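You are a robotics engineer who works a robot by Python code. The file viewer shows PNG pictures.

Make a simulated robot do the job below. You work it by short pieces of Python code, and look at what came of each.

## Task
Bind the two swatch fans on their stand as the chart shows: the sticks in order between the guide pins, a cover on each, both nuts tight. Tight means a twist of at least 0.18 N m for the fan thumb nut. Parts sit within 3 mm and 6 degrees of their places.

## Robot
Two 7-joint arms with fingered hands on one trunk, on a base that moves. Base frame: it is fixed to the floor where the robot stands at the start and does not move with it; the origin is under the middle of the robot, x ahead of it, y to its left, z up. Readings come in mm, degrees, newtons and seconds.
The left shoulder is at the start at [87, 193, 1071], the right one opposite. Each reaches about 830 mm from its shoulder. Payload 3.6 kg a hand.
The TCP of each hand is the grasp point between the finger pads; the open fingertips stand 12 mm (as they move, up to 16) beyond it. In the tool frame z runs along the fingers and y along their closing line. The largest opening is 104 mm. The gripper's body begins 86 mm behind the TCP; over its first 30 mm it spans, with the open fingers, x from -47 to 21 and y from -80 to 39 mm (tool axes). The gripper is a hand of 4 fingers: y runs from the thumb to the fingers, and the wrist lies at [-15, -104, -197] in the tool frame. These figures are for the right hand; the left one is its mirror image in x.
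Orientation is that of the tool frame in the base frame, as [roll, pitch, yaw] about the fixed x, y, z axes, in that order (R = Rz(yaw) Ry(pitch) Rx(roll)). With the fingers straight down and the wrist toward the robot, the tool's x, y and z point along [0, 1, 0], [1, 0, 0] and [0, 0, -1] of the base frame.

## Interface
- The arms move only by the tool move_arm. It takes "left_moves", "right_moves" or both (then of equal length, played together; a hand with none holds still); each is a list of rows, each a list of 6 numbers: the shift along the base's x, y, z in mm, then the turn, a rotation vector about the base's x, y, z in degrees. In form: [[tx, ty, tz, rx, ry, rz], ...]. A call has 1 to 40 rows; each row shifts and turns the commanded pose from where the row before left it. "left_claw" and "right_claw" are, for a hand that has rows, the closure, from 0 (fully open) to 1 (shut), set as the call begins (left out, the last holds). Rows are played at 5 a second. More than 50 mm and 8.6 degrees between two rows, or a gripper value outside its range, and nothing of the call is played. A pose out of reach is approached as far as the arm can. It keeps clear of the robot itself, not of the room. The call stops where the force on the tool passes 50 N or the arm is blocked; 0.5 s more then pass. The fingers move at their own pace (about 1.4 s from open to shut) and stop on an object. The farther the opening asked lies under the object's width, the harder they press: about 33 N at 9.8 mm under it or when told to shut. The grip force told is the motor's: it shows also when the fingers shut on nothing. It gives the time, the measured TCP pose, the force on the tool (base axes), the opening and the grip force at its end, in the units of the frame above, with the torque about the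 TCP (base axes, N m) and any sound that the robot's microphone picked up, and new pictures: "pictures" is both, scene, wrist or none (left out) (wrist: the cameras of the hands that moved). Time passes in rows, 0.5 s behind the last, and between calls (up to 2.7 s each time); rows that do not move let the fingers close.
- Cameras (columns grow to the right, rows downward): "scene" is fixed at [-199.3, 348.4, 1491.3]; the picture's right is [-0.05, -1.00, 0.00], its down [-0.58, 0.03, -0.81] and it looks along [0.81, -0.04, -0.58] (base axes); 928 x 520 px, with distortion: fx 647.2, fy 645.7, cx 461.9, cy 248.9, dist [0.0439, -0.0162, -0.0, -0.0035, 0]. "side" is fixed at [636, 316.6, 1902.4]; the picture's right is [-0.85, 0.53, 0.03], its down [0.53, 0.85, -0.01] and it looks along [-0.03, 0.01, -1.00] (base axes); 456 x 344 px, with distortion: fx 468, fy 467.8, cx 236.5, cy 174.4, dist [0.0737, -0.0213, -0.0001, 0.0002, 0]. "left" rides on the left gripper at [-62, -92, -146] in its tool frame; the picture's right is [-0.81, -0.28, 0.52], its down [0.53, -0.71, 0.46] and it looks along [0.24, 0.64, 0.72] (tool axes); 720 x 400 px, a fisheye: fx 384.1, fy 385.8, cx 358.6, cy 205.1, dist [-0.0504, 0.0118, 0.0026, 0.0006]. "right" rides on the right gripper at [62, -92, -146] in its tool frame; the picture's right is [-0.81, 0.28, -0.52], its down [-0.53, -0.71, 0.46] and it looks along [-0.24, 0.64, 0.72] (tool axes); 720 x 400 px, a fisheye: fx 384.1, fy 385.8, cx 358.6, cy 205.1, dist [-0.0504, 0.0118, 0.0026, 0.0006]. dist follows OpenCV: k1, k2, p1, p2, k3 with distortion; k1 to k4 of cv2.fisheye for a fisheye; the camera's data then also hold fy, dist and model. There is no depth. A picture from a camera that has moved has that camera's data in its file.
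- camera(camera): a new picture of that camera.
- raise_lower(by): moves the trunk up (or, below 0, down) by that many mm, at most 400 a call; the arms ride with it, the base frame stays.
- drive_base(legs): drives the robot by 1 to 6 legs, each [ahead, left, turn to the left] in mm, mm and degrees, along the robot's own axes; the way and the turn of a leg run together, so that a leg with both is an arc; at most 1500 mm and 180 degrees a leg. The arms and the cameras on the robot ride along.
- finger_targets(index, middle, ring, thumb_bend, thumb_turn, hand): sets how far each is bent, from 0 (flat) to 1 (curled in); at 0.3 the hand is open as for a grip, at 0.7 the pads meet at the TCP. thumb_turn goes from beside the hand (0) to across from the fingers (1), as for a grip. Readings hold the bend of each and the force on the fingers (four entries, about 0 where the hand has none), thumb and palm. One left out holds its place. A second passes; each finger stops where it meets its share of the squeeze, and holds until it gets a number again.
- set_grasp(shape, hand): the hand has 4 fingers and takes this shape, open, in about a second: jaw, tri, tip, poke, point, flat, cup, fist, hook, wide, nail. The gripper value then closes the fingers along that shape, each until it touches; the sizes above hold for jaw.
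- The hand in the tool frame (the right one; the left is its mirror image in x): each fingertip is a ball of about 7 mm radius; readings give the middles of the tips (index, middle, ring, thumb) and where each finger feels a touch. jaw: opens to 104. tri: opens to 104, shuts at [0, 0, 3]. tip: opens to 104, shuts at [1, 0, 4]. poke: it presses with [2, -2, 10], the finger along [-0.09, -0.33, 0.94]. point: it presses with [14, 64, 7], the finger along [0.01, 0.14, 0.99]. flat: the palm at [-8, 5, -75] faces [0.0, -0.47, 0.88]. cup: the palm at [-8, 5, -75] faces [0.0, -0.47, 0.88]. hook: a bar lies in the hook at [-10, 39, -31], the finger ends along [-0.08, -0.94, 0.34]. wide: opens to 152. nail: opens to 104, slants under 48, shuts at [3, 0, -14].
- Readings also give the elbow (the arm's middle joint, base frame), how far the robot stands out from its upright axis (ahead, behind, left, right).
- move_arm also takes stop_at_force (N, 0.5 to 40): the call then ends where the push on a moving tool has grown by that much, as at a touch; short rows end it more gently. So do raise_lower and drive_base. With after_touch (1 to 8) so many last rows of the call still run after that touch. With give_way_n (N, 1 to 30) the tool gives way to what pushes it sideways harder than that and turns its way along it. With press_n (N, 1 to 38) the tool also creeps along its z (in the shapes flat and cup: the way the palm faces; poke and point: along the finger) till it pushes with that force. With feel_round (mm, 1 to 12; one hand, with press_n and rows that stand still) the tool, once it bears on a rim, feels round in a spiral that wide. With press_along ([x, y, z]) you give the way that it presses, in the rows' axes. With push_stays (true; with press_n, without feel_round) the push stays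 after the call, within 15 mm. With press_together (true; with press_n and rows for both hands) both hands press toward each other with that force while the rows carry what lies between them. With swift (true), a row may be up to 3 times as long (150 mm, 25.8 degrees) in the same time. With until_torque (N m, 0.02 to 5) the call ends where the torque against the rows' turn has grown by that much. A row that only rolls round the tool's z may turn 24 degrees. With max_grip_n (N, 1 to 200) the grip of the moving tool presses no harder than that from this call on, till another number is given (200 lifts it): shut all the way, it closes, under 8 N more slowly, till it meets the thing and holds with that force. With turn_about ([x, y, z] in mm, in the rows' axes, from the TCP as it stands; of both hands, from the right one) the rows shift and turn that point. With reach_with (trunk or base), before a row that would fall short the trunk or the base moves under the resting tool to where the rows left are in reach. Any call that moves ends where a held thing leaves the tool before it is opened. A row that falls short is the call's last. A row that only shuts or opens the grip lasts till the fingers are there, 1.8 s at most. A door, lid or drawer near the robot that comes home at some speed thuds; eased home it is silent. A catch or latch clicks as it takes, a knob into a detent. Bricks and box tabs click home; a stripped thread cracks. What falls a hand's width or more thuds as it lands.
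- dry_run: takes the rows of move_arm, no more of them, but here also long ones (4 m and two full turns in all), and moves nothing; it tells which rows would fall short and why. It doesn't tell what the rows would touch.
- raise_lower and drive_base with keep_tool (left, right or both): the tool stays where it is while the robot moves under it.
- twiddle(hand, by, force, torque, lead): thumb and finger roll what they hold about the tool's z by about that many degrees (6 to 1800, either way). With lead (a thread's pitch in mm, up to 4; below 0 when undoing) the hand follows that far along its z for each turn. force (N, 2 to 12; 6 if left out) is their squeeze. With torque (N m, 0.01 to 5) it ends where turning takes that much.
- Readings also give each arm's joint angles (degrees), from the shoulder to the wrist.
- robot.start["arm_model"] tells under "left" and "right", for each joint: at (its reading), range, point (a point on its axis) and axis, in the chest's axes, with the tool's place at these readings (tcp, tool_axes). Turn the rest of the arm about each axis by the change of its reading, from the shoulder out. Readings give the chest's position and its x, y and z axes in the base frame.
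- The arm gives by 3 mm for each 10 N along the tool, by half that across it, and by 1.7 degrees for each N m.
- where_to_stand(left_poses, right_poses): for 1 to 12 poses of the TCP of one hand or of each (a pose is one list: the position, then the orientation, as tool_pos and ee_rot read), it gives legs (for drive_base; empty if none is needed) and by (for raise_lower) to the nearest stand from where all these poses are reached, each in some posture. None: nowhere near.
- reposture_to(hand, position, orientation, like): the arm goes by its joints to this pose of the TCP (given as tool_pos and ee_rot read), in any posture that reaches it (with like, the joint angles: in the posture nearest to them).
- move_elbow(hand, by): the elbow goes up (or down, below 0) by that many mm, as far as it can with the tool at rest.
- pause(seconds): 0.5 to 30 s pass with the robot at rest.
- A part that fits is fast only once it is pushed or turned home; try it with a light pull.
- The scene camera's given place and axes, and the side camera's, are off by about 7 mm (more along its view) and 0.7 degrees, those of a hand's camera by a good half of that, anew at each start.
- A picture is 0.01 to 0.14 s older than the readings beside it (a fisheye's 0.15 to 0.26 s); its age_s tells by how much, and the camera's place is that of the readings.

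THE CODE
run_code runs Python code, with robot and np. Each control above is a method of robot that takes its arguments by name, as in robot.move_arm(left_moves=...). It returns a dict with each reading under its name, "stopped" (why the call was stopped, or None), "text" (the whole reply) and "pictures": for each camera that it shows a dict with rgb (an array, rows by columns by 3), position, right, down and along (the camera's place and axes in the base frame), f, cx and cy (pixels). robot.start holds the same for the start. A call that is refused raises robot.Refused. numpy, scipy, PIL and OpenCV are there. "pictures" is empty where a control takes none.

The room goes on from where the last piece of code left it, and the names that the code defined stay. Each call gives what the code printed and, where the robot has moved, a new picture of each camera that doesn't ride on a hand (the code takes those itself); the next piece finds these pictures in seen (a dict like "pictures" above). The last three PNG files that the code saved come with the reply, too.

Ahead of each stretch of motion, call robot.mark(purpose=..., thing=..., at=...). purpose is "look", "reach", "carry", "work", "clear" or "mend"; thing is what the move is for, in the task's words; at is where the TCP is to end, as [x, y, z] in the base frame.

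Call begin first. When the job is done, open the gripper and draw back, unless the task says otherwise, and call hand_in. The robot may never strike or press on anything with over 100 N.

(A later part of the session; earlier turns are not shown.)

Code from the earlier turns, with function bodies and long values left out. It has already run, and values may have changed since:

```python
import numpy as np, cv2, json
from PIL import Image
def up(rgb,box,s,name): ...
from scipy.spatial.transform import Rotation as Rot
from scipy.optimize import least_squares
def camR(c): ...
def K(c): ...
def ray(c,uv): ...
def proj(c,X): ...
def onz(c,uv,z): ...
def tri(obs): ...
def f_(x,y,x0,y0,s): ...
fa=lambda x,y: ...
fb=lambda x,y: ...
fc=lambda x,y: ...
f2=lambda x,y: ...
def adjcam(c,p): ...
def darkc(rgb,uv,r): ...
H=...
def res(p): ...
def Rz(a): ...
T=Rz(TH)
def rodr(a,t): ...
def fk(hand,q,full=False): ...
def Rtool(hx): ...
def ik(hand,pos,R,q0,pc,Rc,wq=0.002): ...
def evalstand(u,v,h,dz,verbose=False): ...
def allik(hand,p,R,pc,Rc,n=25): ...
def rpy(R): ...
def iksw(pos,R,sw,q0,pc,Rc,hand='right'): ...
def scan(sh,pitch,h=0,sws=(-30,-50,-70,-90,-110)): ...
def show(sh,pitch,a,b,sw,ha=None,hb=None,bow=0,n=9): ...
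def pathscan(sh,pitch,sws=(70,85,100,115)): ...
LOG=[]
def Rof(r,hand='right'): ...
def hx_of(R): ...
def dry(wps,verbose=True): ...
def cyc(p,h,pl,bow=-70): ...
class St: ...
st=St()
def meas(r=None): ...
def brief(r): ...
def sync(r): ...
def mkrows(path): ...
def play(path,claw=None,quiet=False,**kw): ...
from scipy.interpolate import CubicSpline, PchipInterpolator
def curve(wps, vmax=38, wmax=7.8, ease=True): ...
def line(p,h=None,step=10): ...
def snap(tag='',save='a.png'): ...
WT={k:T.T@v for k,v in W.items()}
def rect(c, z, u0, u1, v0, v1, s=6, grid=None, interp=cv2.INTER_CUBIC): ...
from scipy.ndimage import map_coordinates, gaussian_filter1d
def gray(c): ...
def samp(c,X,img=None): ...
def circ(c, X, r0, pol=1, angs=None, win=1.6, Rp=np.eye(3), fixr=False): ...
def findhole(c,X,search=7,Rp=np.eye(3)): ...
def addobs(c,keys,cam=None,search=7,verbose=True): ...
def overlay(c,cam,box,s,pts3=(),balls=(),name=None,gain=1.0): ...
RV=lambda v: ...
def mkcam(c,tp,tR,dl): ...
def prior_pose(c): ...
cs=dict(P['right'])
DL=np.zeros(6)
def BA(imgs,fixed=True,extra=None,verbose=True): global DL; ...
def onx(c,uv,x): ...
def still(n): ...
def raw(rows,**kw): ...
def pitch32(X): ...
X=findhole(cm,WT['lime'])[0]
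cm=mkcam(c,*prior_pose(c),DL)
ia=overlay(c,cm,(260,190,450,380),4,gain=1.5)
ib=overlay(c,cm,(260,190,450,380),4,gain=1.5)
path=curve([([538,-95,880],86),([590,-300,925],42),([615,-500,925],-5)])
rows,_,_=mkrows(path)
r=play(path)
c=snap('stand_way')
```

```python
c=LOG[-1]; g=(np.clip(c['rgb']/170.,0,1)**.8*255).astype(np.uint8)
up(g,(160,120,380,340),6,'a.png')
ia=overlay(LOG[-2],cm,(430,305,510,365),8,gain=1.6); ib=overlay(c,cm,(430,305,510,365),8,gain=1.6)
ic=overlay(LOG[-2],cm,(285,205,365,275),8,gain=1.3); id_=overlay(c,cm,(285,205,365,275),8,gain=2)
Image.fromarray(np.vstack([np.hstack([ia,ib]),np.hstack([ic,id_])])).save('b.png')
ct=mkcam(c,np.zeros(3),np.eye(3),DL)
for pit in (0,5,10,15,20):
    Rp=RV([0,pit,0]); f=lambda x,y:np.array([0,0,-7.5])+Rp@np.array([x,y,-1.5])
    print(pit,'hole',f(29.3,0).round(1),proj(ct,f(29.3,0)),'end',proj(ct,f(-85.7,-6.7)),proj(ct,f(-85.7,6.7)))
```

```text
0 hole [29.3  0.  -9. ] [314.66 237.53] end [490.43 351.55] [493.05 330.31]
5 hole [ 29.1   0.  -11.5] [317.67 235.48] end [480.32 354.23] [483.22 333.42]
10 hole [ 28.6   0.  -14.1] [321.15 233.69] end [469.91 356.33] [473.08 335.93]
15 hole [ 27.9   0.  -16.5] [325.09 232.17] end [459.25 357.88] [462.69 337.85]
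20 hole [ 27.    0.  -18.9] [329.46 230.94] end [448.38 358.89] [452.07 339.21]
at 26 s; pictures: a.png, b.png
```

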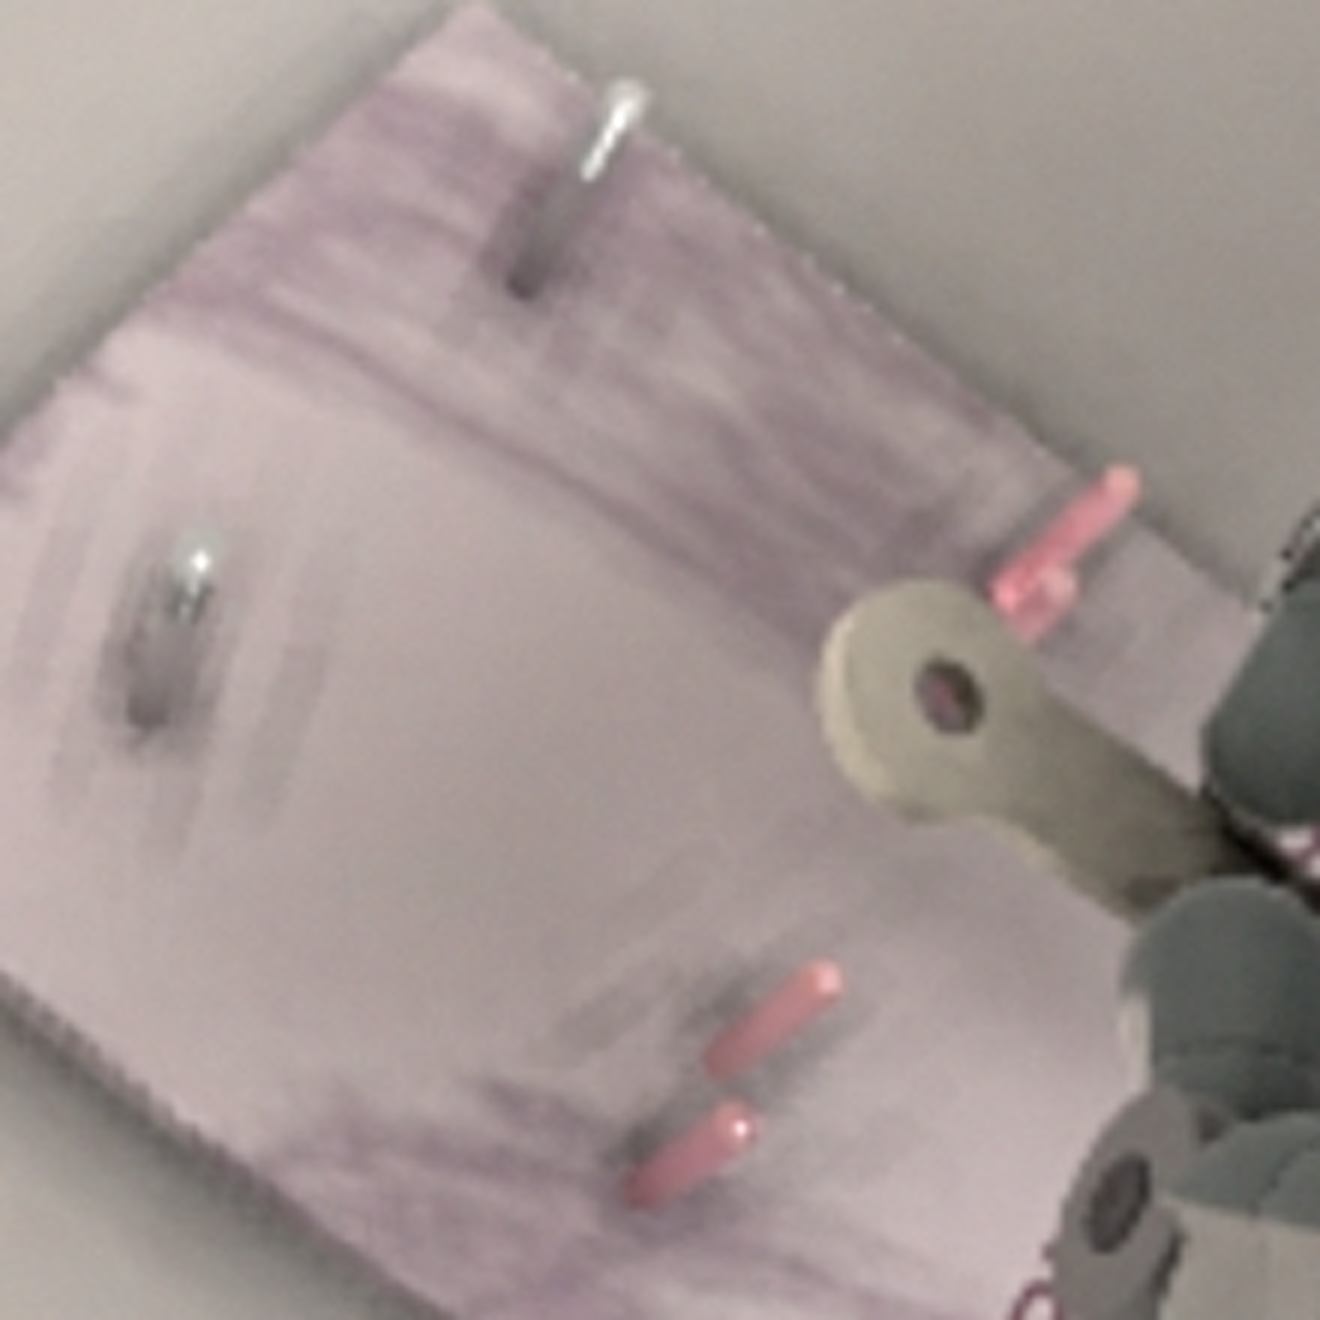

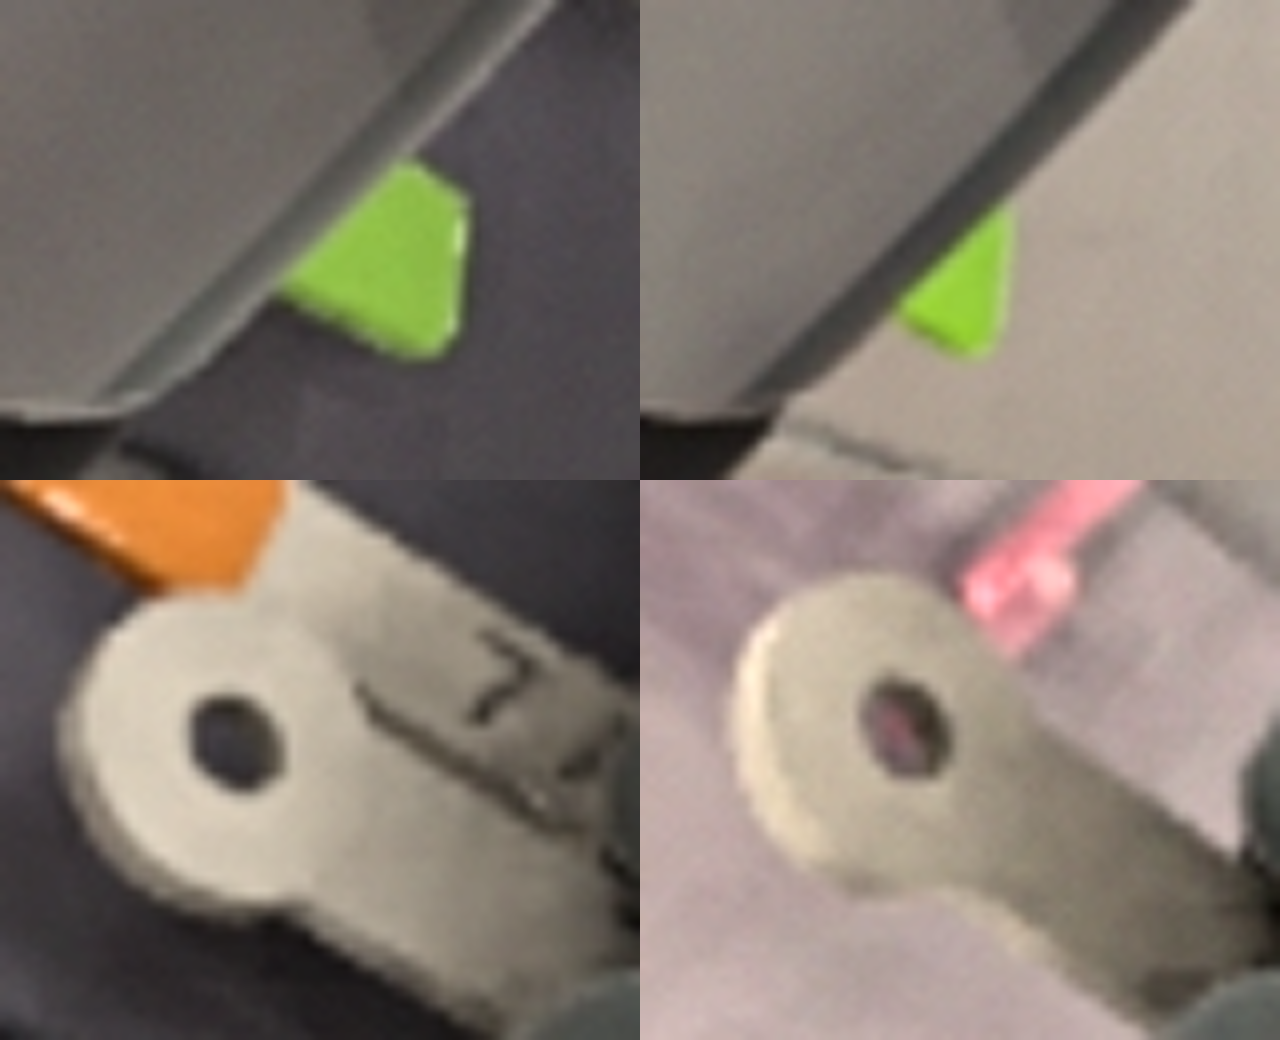

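```python
c2=snap('stand_way2',None); LOG.pop()
ia=overlay(c,cm,(430,305,510,365),8,gain=1.6); ib=overlay(c2,cm,(430,305,510,365),8,gain=1.6)
ic=overlay(c,cm,(285,205,365,275),8,gain=2); id_=overlay(c2,cm,(285,205,365,275),8,gain=2)
Image.fromarray(np.vstack([np.hstack([ia,ib]),np.hstack([ic,id_])])).save('b.png')
fz=lambda x,y:f_(x,y,160,120,6)
cm=mkcam(c,*prior_pose(c),DL)
ob={'postCt':fz(629,98),'postCb':fz(521,286),'postWt':fz(198,553),'postWb':fz(146,722),'gW2t':fz(824,980),'gW2b':fz(718,1060),'gW1t':fz(737,1124),'gW1b':fz(638,1192),'gC2t':fz(1121,484),'gC1t':fz(1053,583),'st3':f2(236,487),'st1':f2(644,783)}
for k,uv in ob.items(): print(k,WT[k],proj(cm,WT[k])-uv,onz(cm,uv,WT[k][2]))
```

```text
postCt [ 685.38 -592.28  871.78] [-3.41  3.28] [ 684.43 -596.56  871.78]
postCb [ 687.47 -596.35  829.6 ] [-3.19 -0.97] [ 684.84 -597.05  829.6 ]
postWt [ 701.01 -514.14  870.67] [-2.73  5.13] [ 701.04 -517.97  870.67]
postWb [ 703.7  -517.63  829.3 ] [-3.87 -2.3 ] [ 700.57 -517.53  829.3 ]
gW2t [ 626.74 -510.34  862.45] [-3.88  0.74] [ 624.52 -511.96  862.45]
gW2b [ 626.12 -511.3   829.09] [-2.95  0.35] [ 624.2  -512.5   829.09]
gW1t [ 628.98 -491.04  862.59] [-1.65  2.75] [ 628.55 -493.12  862.59]
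gW1b [ 630.63 -493.59  828.06] [-3.7  -1.46] [ 627.88 -493.73  828.06]
gC2t [ 611.19 -589.81  861.68] [-3.61 -0.98] [ 608.25 -590.71  861.68]
gC1t [ 612.4  -567.19  864.57] [0.92 4.03] [ 613.92 -569.91  864.57]
st3 [ 742.76 -488.74  828.73] [-5.05  1.66] [ 740.22 -491.61  828.73]
st1 [ 575.57 -453.35  831.86] [-0.57  6.82] [ 576.41 -458.2   831.86]
at 26 s; pictures: b.png
```

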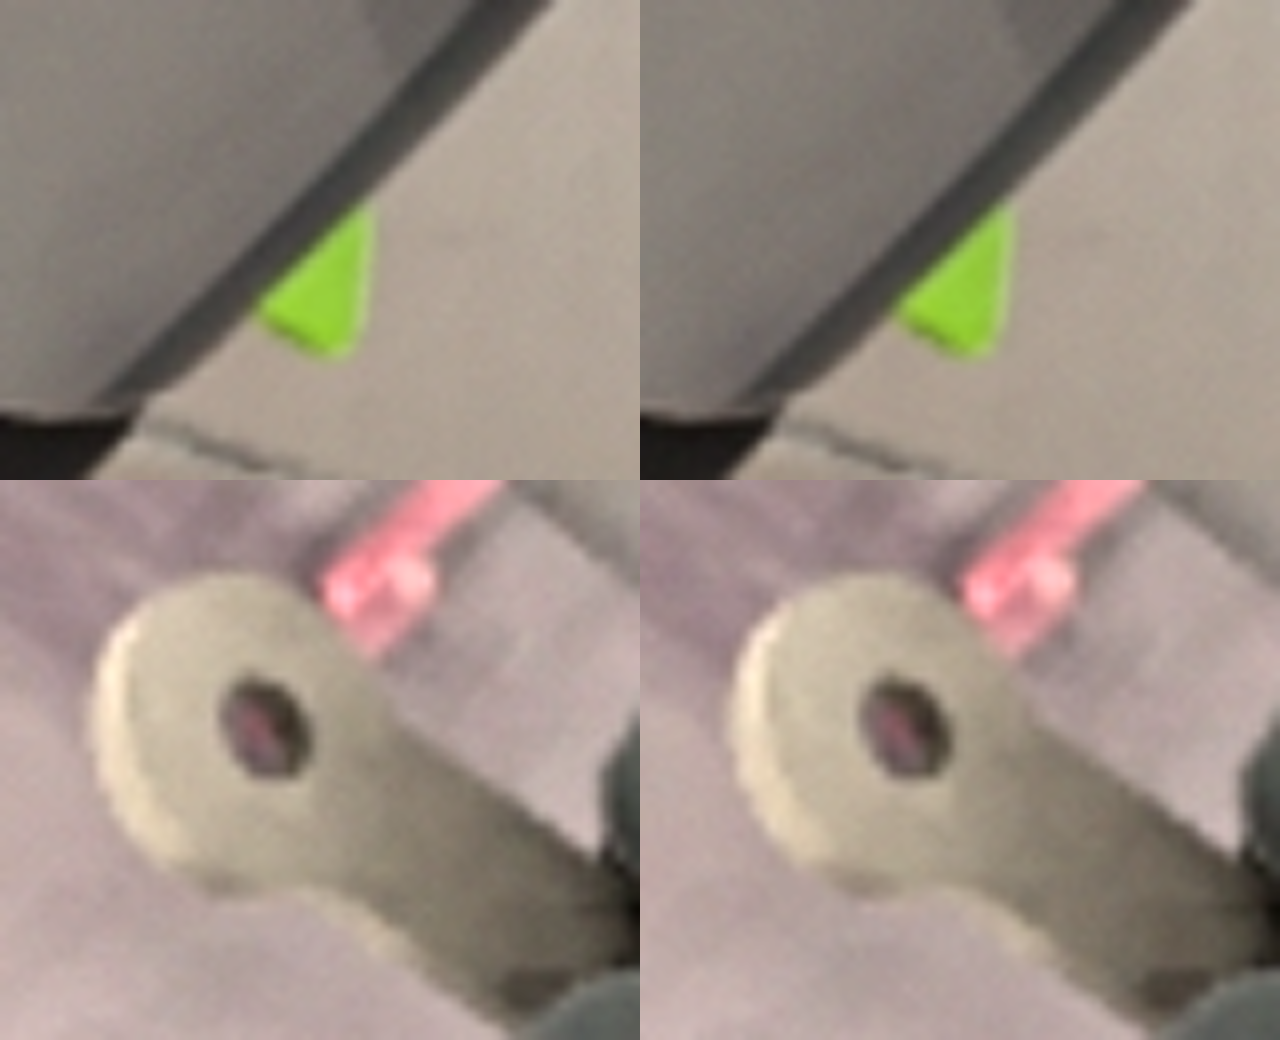

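```python
def rgbf(c):
    if 'rgbf' not in c:
        from scipy.ndimage import spline_filter
        c['rgbf']=[spline_filter(np.sqrt(c['rgb'][...,i].astype(float))*10,3) for i in range(3)]
    return c['rgbf']
def edges(c,cam,Pm,Nm,win,prefer=1.5):
    # Pm: model points, Nm: in-plane normals (3D); returns found pixels, pixel normals, strength
    a=proj(cam,Pm); Tn=Nm[1]; t=proj(cam,Pm+Tn*.1)-a; t/=np.linalg.norm(t,axis=1)[:,None]; n=np.c_[t[:,1],-t[:,0]]
    n*=np.sign(((proj(cam,Pm+Nm[0]*.1)-a)*n).sum(1))[:,None]
    s=np.arange(-win-1,win+1.01,.1); Q=a[:,None,:]+n[:,None,:]*s[None,:,None]; G=0
    for ch in rgbf(c):
        I=sum(map_coordinates(ch,[(Q+t[:,None,:]*o)[...,1],(Q+t[:,None,:]*o)[...,0]],order=3,prefilter=False,mode='nearest') for o in(-1,0,1))/3
        G=G+gaussian_filter1d(I,5,axis=1,order=1,mode='nearest')**2
    G=np.sqrt(G)*10; Gw=G*np.exp(-(s/(prefer*win))**2/2)*(abs(s)<=win); k=Gw.argmax(1)
    return a+n*s[k][:,None],n,G[np.arange(len(k)),k]
def arc(r,z,a0,a1,n,sgn=1):
    a=np.radians(np.linspace(a0,a1,n)); D=np.c_[np.cos(a),np.sin(a),0*a]; return D*r+[0,0,z],sgn*D,np.c_[-np.sin(a),np.cos(a),0*a]
def seg(p0,p1,nrm,n):
    p0,p1=np.array(p0,float),np.array(p1,float); t=(p1-p0)/np.linalg.norm(p1-p0)
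    return p0+(p1-p0)*np.linspace(0,1,n)[:,None],np.tile(np.array(nrm,float),(n,1)),np.tile(t,(n,1))
def drawfit(c,cam,parts,X,R,box,s,gain=1.5):
    return overlay(c,cam,box,s,pts3=[X+p[0]@R.T for p in parts],gain=gain)
# stick frame: origin hole centre on the top face, x toward the head, z down
c=[k for k in LOG if k['tag']=='lime_low'][0]; cm=c['cam']
for nm in('blush','fuchsia','covA'):
    X=WT[nm];R=Rtool(180)
    out={}
    for lab,pt in dict(hole=arc(2.75,0,0,350,24),headfar=arc(9,0,100,150,6),sideL=seg([-20,6,0],[-80,6,0],[0,1,0],12),end=seg([-115,-4,0],[-115,4,0],[-1,0,0],6),head_top=arc(9,0,-40,40,8),head_bot=arc(9,3,-40,40,8)).items():
        Pm=X+pt[0]@R.T; q,n,g=edges(c,cm,Pm,(pt[1]@R.T,pt[2]@R.T),1.6); d=((q-proj(cm,Pm))*n).sum(1); sc_=((proj(cm,Pm+pt[1]@R.T)-proj(cm,Pm))*n).sum(1)
        out[lab]=(round(np.median(d/sc_),2),round(np.median(g)))
    print(nm,out)
parts=[arc(2.75,0,0,350,24),arc(9,0,-135,135,30),arc(9,3,-90,90,20)]
ims=[drawfit(c,cm,parts,WT[nm],Rtool(180),tuple(np.r_[proj(cm,WT[nm])-25,proj(cm,WT[nm])-25].astype(int)+[0,0,52,52]),9,1.2) for nm in('blush','covA','fuchsia')]
Image.fromarray(np.hstack(ims)).save('a.png')
c=[k for k in LOG if k['tag']=='lime_press3'][0]; cm=c['cam']; Image.fromarray(rect(c['cam'],827.57,515,550,-175,-25,9,5)).save('b.png')
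```

```text
blush {'hole': (np.float64(-0.13), 50), 'headfar': (np.float64(0.32), 46), 'sideL': (np.float64(0.2), 49), 'end': (np.float64(0.83), 55), 'head_top': (np.float64(0.21), 38), 'head_bot': (np.float64(0.13), 19)}
fuchsia {'hole': (np.float64(-0.27), 48), 'headfar': (np.float64(0.16), 39), 'sideL': (np.float64(0.41), 48), 'end': (np.float64(0.91), 40), 'head_top': (np.float64(0.2), 41), 'head_bot': (np.float64(0.33), 21)}
covA {'hole': (np.float64(-0.22), 51), 'headfar': (np.float64(0.31), 32), 'sideL': (np.float64(0.2), 39), 'end': (np.float64(2.47), 31), 'head_top': (np.float64(0.2), 44), 'head_bot': (np.float64(0.2), 21)}
at 26 s; pictures: a.png, b.png
```

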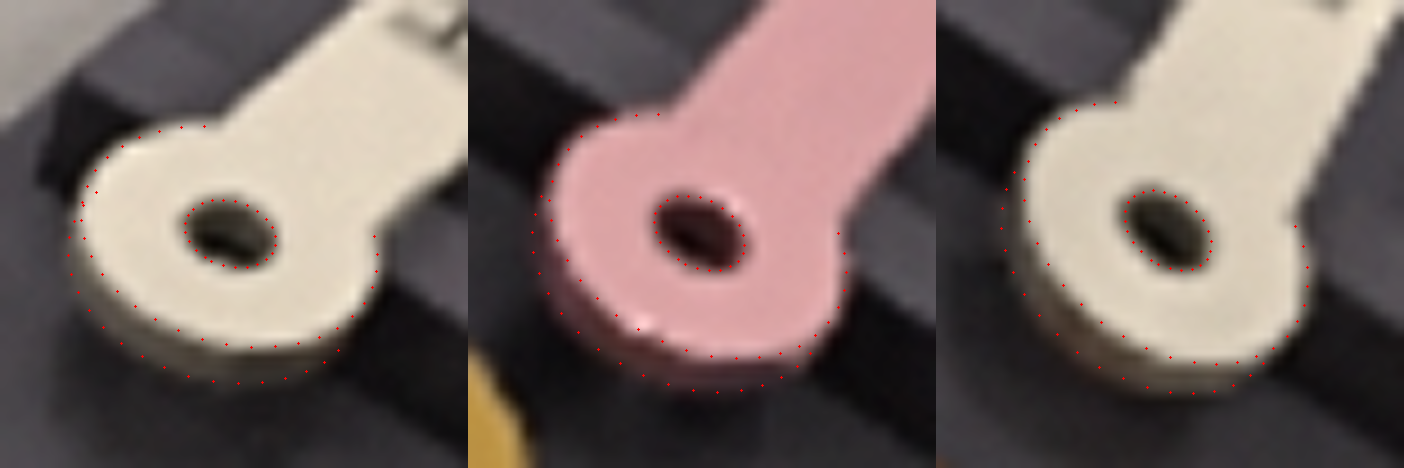

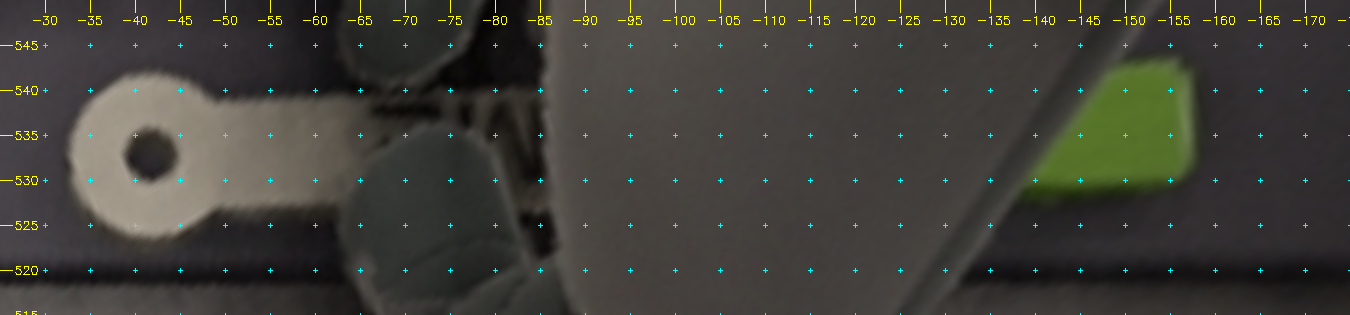

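```python
TK=3.0
def Rst(p): return Rot.from_euler('zyx',[p[4],p[3],p[5]],degrees=True).as_matrix()  # yaw, pitch(+: head up), roll
def stickparts(L=115.6,pw=6.5,endvis=True,ex=(-113,-108),ey=(-4.5,1.5)):
    ps=[arc(2.75,0,0,345,24),arc(9.05,0,60,130,8),arc(9.05,TK,-125,0,12),seg([-10,6.05,0],[-17,6.05,0],[0,1,0],4),seg([-10,-6.05,TK],[-17,-6.05,TK],[0,-1,0],4)]
    if endvis: ps+=[seg([-L,ey[0],0],[-L,ey[1],0],[-1,0,0],5),seg([ex[0],-pw,TK],[ex[1],-pw,TK],[0,-1,0],5)]
    return ps
def fitstick(c,p0,zmid,parts=None,wins=(3,2,1.3,1.3),zs=.3,show=None,roll_s=2.,gain=1.8):
    ct=mkcam(c,np.zeros(3),np.eye(3),DL); parts=parts or stickparts(); p=np.array(p0,float)
    Pm,Nn,Tt=[np.vstack([a[i] for a in parts]) for i in range(3)]
    for w in wins:
        R=Rst(p); q,n,g=edges(c,ct,p[:3]+Pm@R.T,(Nn@R.T,Tt@R.T),w); wt=np.clip(g/12,0,1)
        def f(p):
            R=Rst(p); mid=p[:3]+R@[-p[0],0,TK/2]
            return np.r_[wt*((proj(ct,p[:3]+Pm@R.T)-q)*n).sum(1)/.3,(mid[2]-zmid)/zs*3,(p[3]-p0[3])/8,(p[4]-p0[4])/4,p[5]/roll_s]
        s=least_squares(f,p,loss='soft_l1'); p=s.x
    rms=np.sqrt(np.mean(s.fun[:-4]**2))*.3
    if show:
        u=proj(ct,p[:3]).astype(int); e=proj(ct,p[:3]+Rst(p)@Pm[-1]).astype(int)
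        Image.fromarray(np.hstack([drawfit(c,ct,parts,p[:3],Rst(p),(u[0]-40,u[1]-35,u[0]+60,u[1]+45),8,gain),drawfit(c,ct,parts,p[:3],Rst(p),(e[0]-30,min(e[1]-45,320),e[0]+30,min(e[1]-45,320)+80),8,gain)])).save(show)
    return p,rms
G={k['tag']:k for k in LOG}
print(fitstick(G['lime_press3'],[29.7,0,-8,0,-1.5,0],-6.5,show='a.png',gain=1.3))
print(fitstick(G['lime_shut'],[29.7,0,-8,0,-1.5,0],-6.5))
print(fitstick(G['lime_lift'],[29.7,0,-9,1,-1.5,0],-6.5))
print(fitstick(G['stand_way'],[29.3,0,-11.5,7,-1.5,0],-6.5,show='b.png'))
```

```text
(array([29.43,  0.92, -7.8 , -0.42, -1.75,  8.94]), np.float64(0.6727520136377733))
(array([29.35,  0.21, -7.85, -0.35, -2.21,  7.2 ]), np.float64(0.6923344184521713))
(array([29.62, -0.2 , -8.99,  1.9 , -1.07, -0.19]), np.float64(0.25694439645784767))
(array([ 29.19,  -0.67, -12.32,   8.52,  -2.99,   0.86]), np.float64(0.22803475896048037))
at 26 s; pictures: a.png, b.png
```

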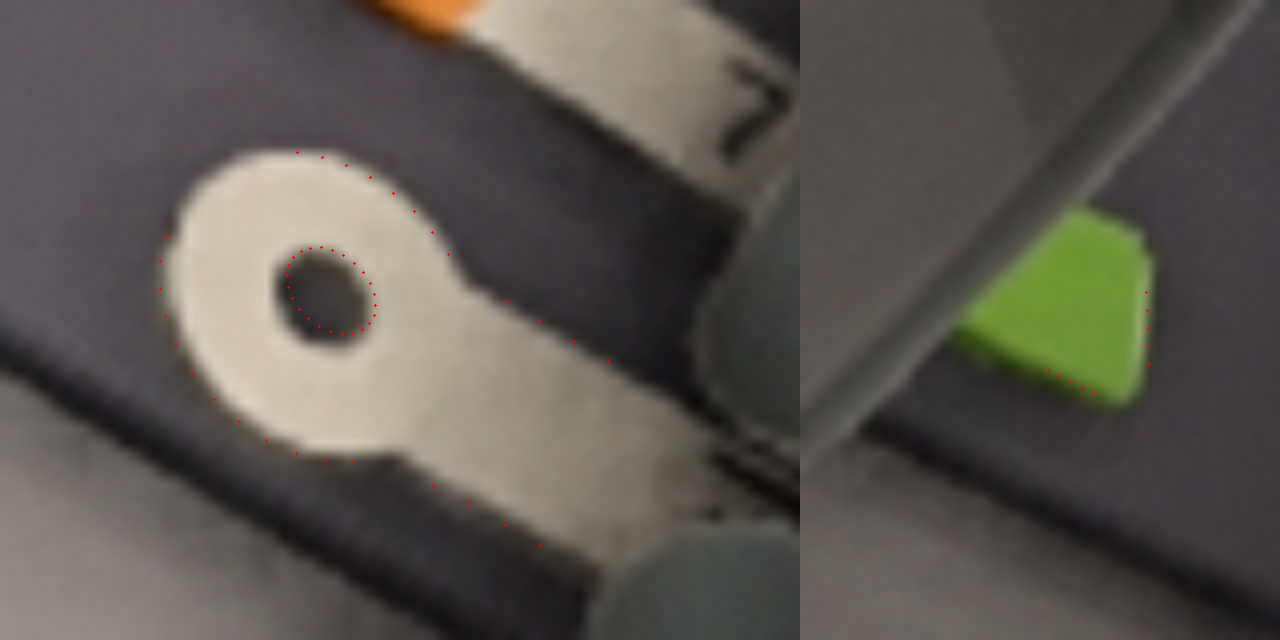

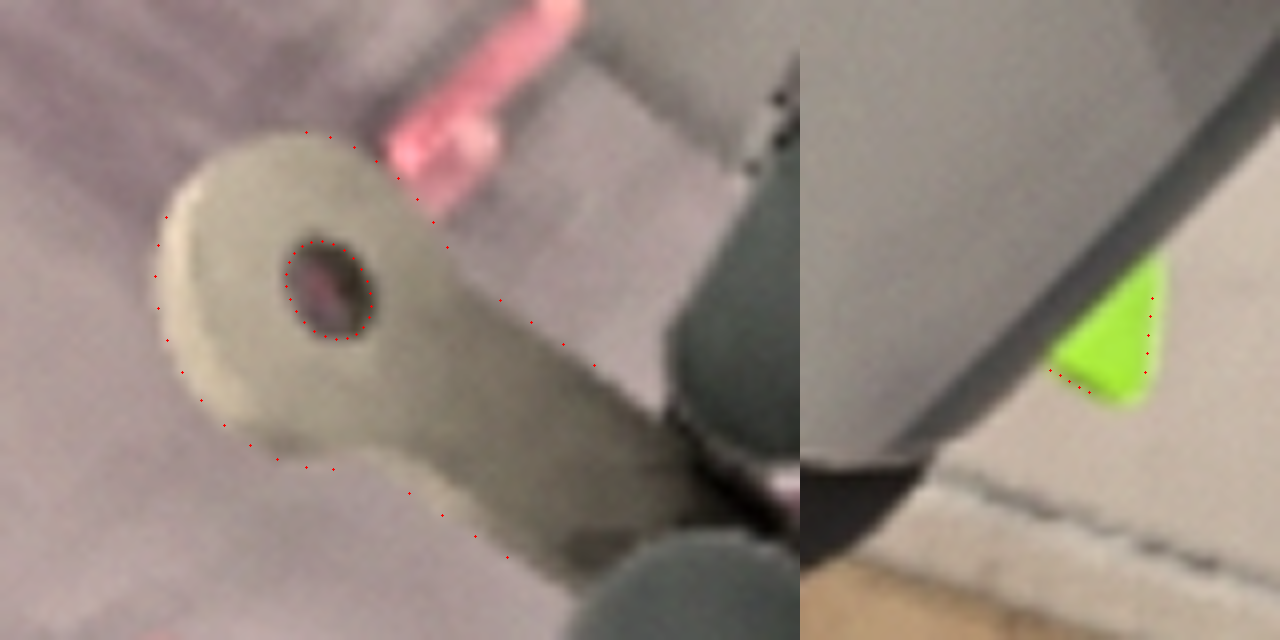

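```python
def split(R,href):
    h=np.degrees(np.arctan2(R[1,0]+R[0,1],R[0,0]-R[1,1])); h+=360*round((href-h)/360)
    return h,np.degrees(Rot.from_matrix(Rtool(h).T@R).as_rotvec())
def mkrows(path):
    rows=[];p=st.p.copy();R=st.R.copy()
    for q in path:
        pn=np.array(q[0],float); Rn=Rtool(q[1]) if len(q)<3 else Rtool(q[1])@RV(q[2])
        rows.append([float(a) for a in np.r_[T@(pn-p),T@np.degrees(Rot.from_matrix(Rn@R.T).as_rotvec())]]); p,R=pn,Rn
    return rows,p,R
def curve(wps,vmax=38,wmax=7.8,ease=True):
    h0,t0=split(st.R,st.h)
    Q=np.array([list(st.p)+[h0]+list(t0)]+[list(w[0])+[w[1]]+list(w[2] if len(w)>2 else [0,0,0]) for w in wps],float)
    cost=lambda D:np.maximum(np.linalg.norm(D[:,:3],axis=1)/vmax,np.linalg.norm(D[:,3:],axis=1)/wmax)
    s=np.r_[0,np.cumsum(np.maximum(cost(np.diff(Q,axis=0)),1e-3))]
    f=PchipInterpolator(s,Q); ss=np.linspace(0,s[-1],400); Z=f(ss); L=np.r_[0,np.cumsum(cost(np.diff(Z,axis=0))+1e-9)]
    if ease and L[-1]>1.5:
        n=int(np.ceil(L[-1]+1)); w=np.ones(n); w[0]=w[-1]=.5
    else: n=max(1,int(np.ceil(L[-1]))); w=np.ones(n)
    tt=np.cumsum(w)/w.sum()*L[-1]; Z=f(np.interp(tt,L,ss))
    return [(z[:3],z[3],z[4:]) for z in Z]
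def toolfor(sp,Xw,hw):
    R=Rtool(hw)@Rst(sp).T; return np.array(Xw,float)-R@sp[:3],R
G['stand_way']['obs']=dict(ob)
for k in('st1','st3'): pass
def geo(X):
    r=list(pitch32(X))
    for a in('postC','postW','gW1','gW2','gC1','gC2'):
        if a+'t' in X and a+'b' in X: r+=list((X[a+'t']-X[a+'b'])[:2]/.1)
    for grp in(['postCb','postWb','gW1b','gW2b','gC1b','gC2b','st1','st2','st3','st4'],['postCt','postWt'],['gW1t','gW2t','gC1t','gC2t']):
        z=np.array([X[k][2] for k in grp if k in X]); r+=list((z-z.mean())/.15)
    return np.array(r)
def BAset(): return [cs]+[k for k in LOG if k.get('obs')]
s=BA(BAset(),extra=geo,verbose=False); print(DL,G['stand_way']['cam']['tp'])
for k in WT:
    if k not in H: print(k,WT[k])
sp=np.array([29.2,-0.6,-12.1,8.0,-2.8,0.])
HS=-11.5
p,R=toolfor(sp,WT['postCt']+[0,0,17],HS); h,t=split(R,0); print(p,h,t)
OFF=np.array([0,2.,1.0])
r=play(curve([(p-OFF+[-8,18,16],h,t),(p-OFF,h,t)],vmax=30),claw=1.0,max_grip_n=10); print(r['right_finger forces'],r.get('right_touch'))
c=snap('lime_over'); print(fitstick(c,sp,-6.5,show='b.png'))
```

```text
[-0.45 -0.39  0.58 -0.1  -0.01  0.15] [ 615.18 -496.74  926.78]
postWb [ 700.88 -516.2   830.21]
postWt [ 700.89 -516.2   870.88]
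postCb [ 684.82 -595.5   830.21]
postCt [ 684.81 -595.5   870.9 ]
st1 [ 575.56 -456.36  830.2 ]
st2 [ 546.44 -600.36  830.2 ]
st3 [ 740.36 -489.4   830.19]
tabcorner [ 481.43 -781.89  813.94]
traycorner [ 523.09 -240.4   823.23]
gW1b [ 628.3  -491.66  830.19]
gW2b [ 624.48 -510.49  830.2 ]
gW1t [ 628.31 -491.66  862.62]
gW2t [ 624.49 -510.49  862.63]
gC1b [ 612.76 -570.03  830.19]
gC2b [ 608.33 -588.75  830.2 ]
gC1t [ 612.76 -570.03  862.62]
gC2t [ 608.34 -588.75  862.63]
[ 655.01 -588.53  879.98] -14.3 [ 0. -8. -0.]
t 27.1 tcp [ 655.2 -588.1  879.3] hx -14.0 zaxis [-7.62  2.  ] | cmd [ 655.  -590.5  879. ] -14.3 | F [-0.7 -0.2 -0.2] M [-0.   -0.01 -0.02] w 8.8 g 9.9 stop None
   ["right joints allow a turn about the tool's z of: [50.0, -90.0]"]
[7.8, 0.1, 0.1, 0.0, 7.8, 0.0] [[-1.7, 6.0, -8.0], None, None, [-2.3, -6.0, -7.7]]
(array([ 28.77,  -2.14, -12.53,   9.05,  -4.53,   0.54]), np.float64(0.26712047287310636))
at 27 s; pictures: scene, side, a.png, b.png
```

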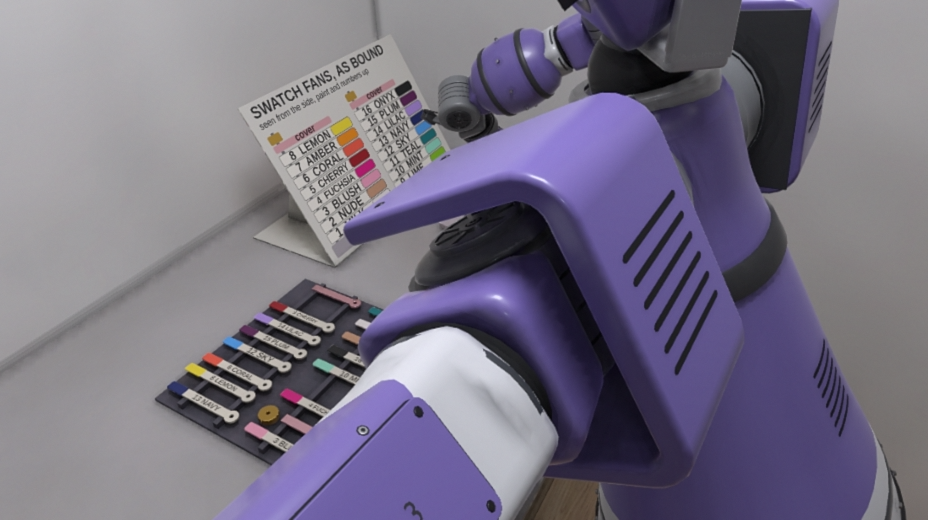

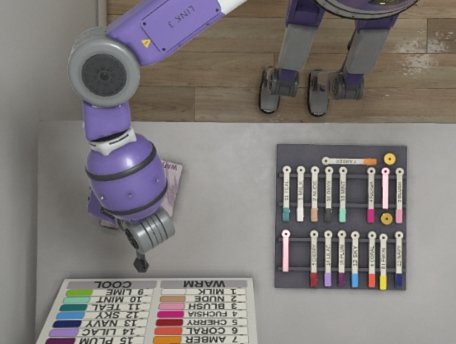

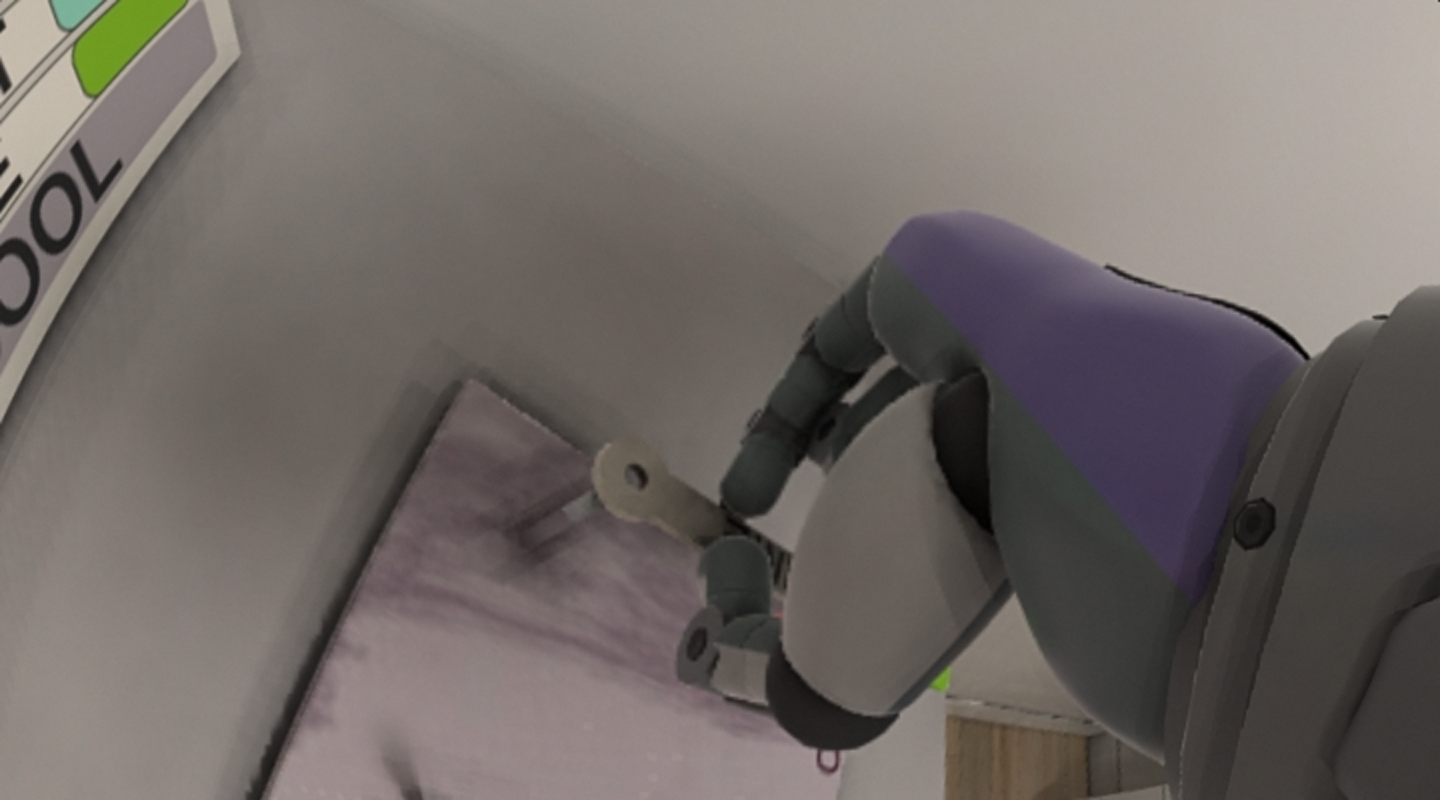

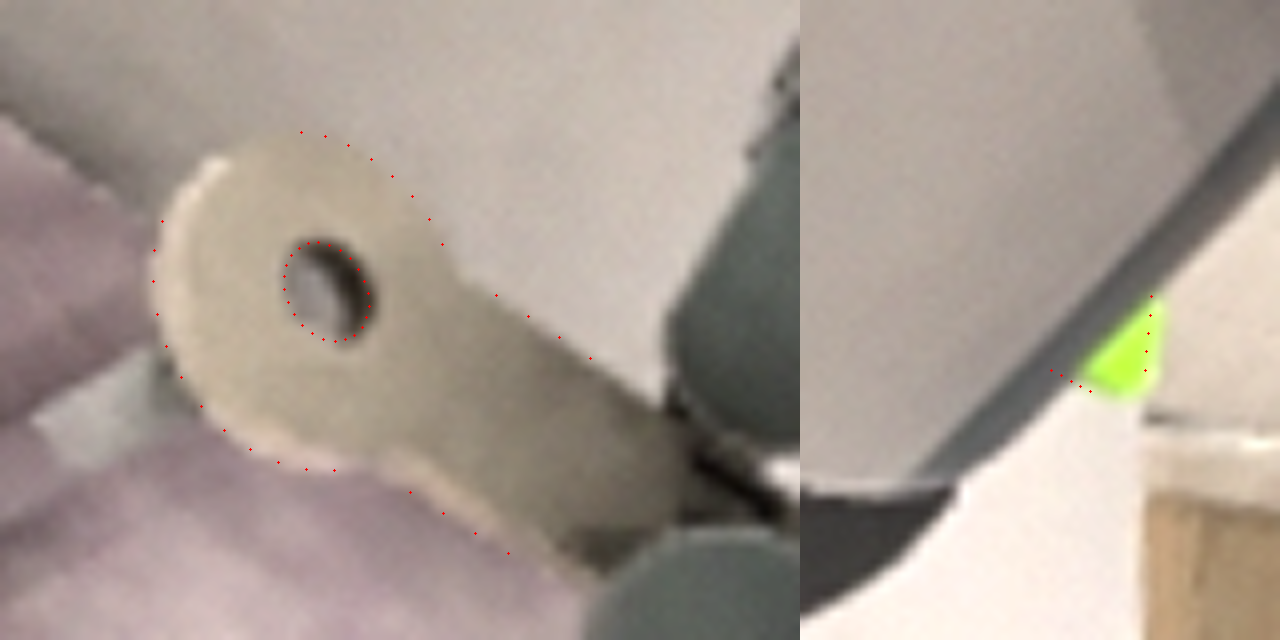

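```python
c=LOG[-1]; cm=mkcam(c,*prior_pose(c),DL); c0=G['stand_way']
WT['st4']=onz(c0['cam'],f2(478,239),830.2); print(WT['st4'])
A=Rz(-11.5)
for k in('st1','st2','st3','st4','postWb','postCb','gW1b','gW2b','gC1b','gC2b'): print(k,A.T@(WT[k]-WT['postCb']))
def postpts(cam,B,h=41,r=2.5):
    d=B-cam['position']; n=np.array([-d[1],d[0],0]); n/=np.linalg.norm(n); z=np.linspace(0,h,12)[:,None]*[0,0,1]; a=np.radians(np.arange(0,360,20)); C=r*np.c_[np.cos(a),np.sin(a),0*a]
    return [B+z+n*r,B+z-n*r,B+C,B+C+[0,0,h]]
def lines(a,b,n=40): return WT[a]+(WT[b]-WT[a])*np.linspace(0,1,n)[:,None]
ia=overlay(c,cm,(205,175,345,305),7,pts3=postpts(cm,WT['postCb'])+[lines('st3','st4',60),lines('st4','st2',60)],gain=1.8)
Image.fromarray(ia).save('a.png')
ib=overlay(c0,c0['cam'],(160,110,290,260),7,pts3=postpts(c0['cam'],WT['postCb'])+postpts(c0['cam'],WT['postWb'])+[lines('st3','st4',60),lines('st4','st2',60)],gain=1.6,name='b.png')
g=(np.clip((c['rgb']-40.)/100.,0,1)*255).astype(np.uint8); up(g,(240,215,340,295),12,'c.png')
```

```text
[ 711.16 -635.79  830.2 ]
st1 [-134.81  114.56   -0.01]
st2 [-134.63  -32.35   -0.01]
st3 [ 33.27 115.05  -0.02]
st4 [ 33.84 -34.22  -0.01]
postWb [-0.07 80.92  0.  ]
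postCb [0. 0. 0.]
gW1b [-76.09  90.49  -0.01]
gW2b [-76.07  71.27  -0.01]
gC1b [-75.69  10.59  -0.01]
gC2b [-76.3   -8.63  -0.01]
at 27 s; pictures: a.png, b.png, c.png
```

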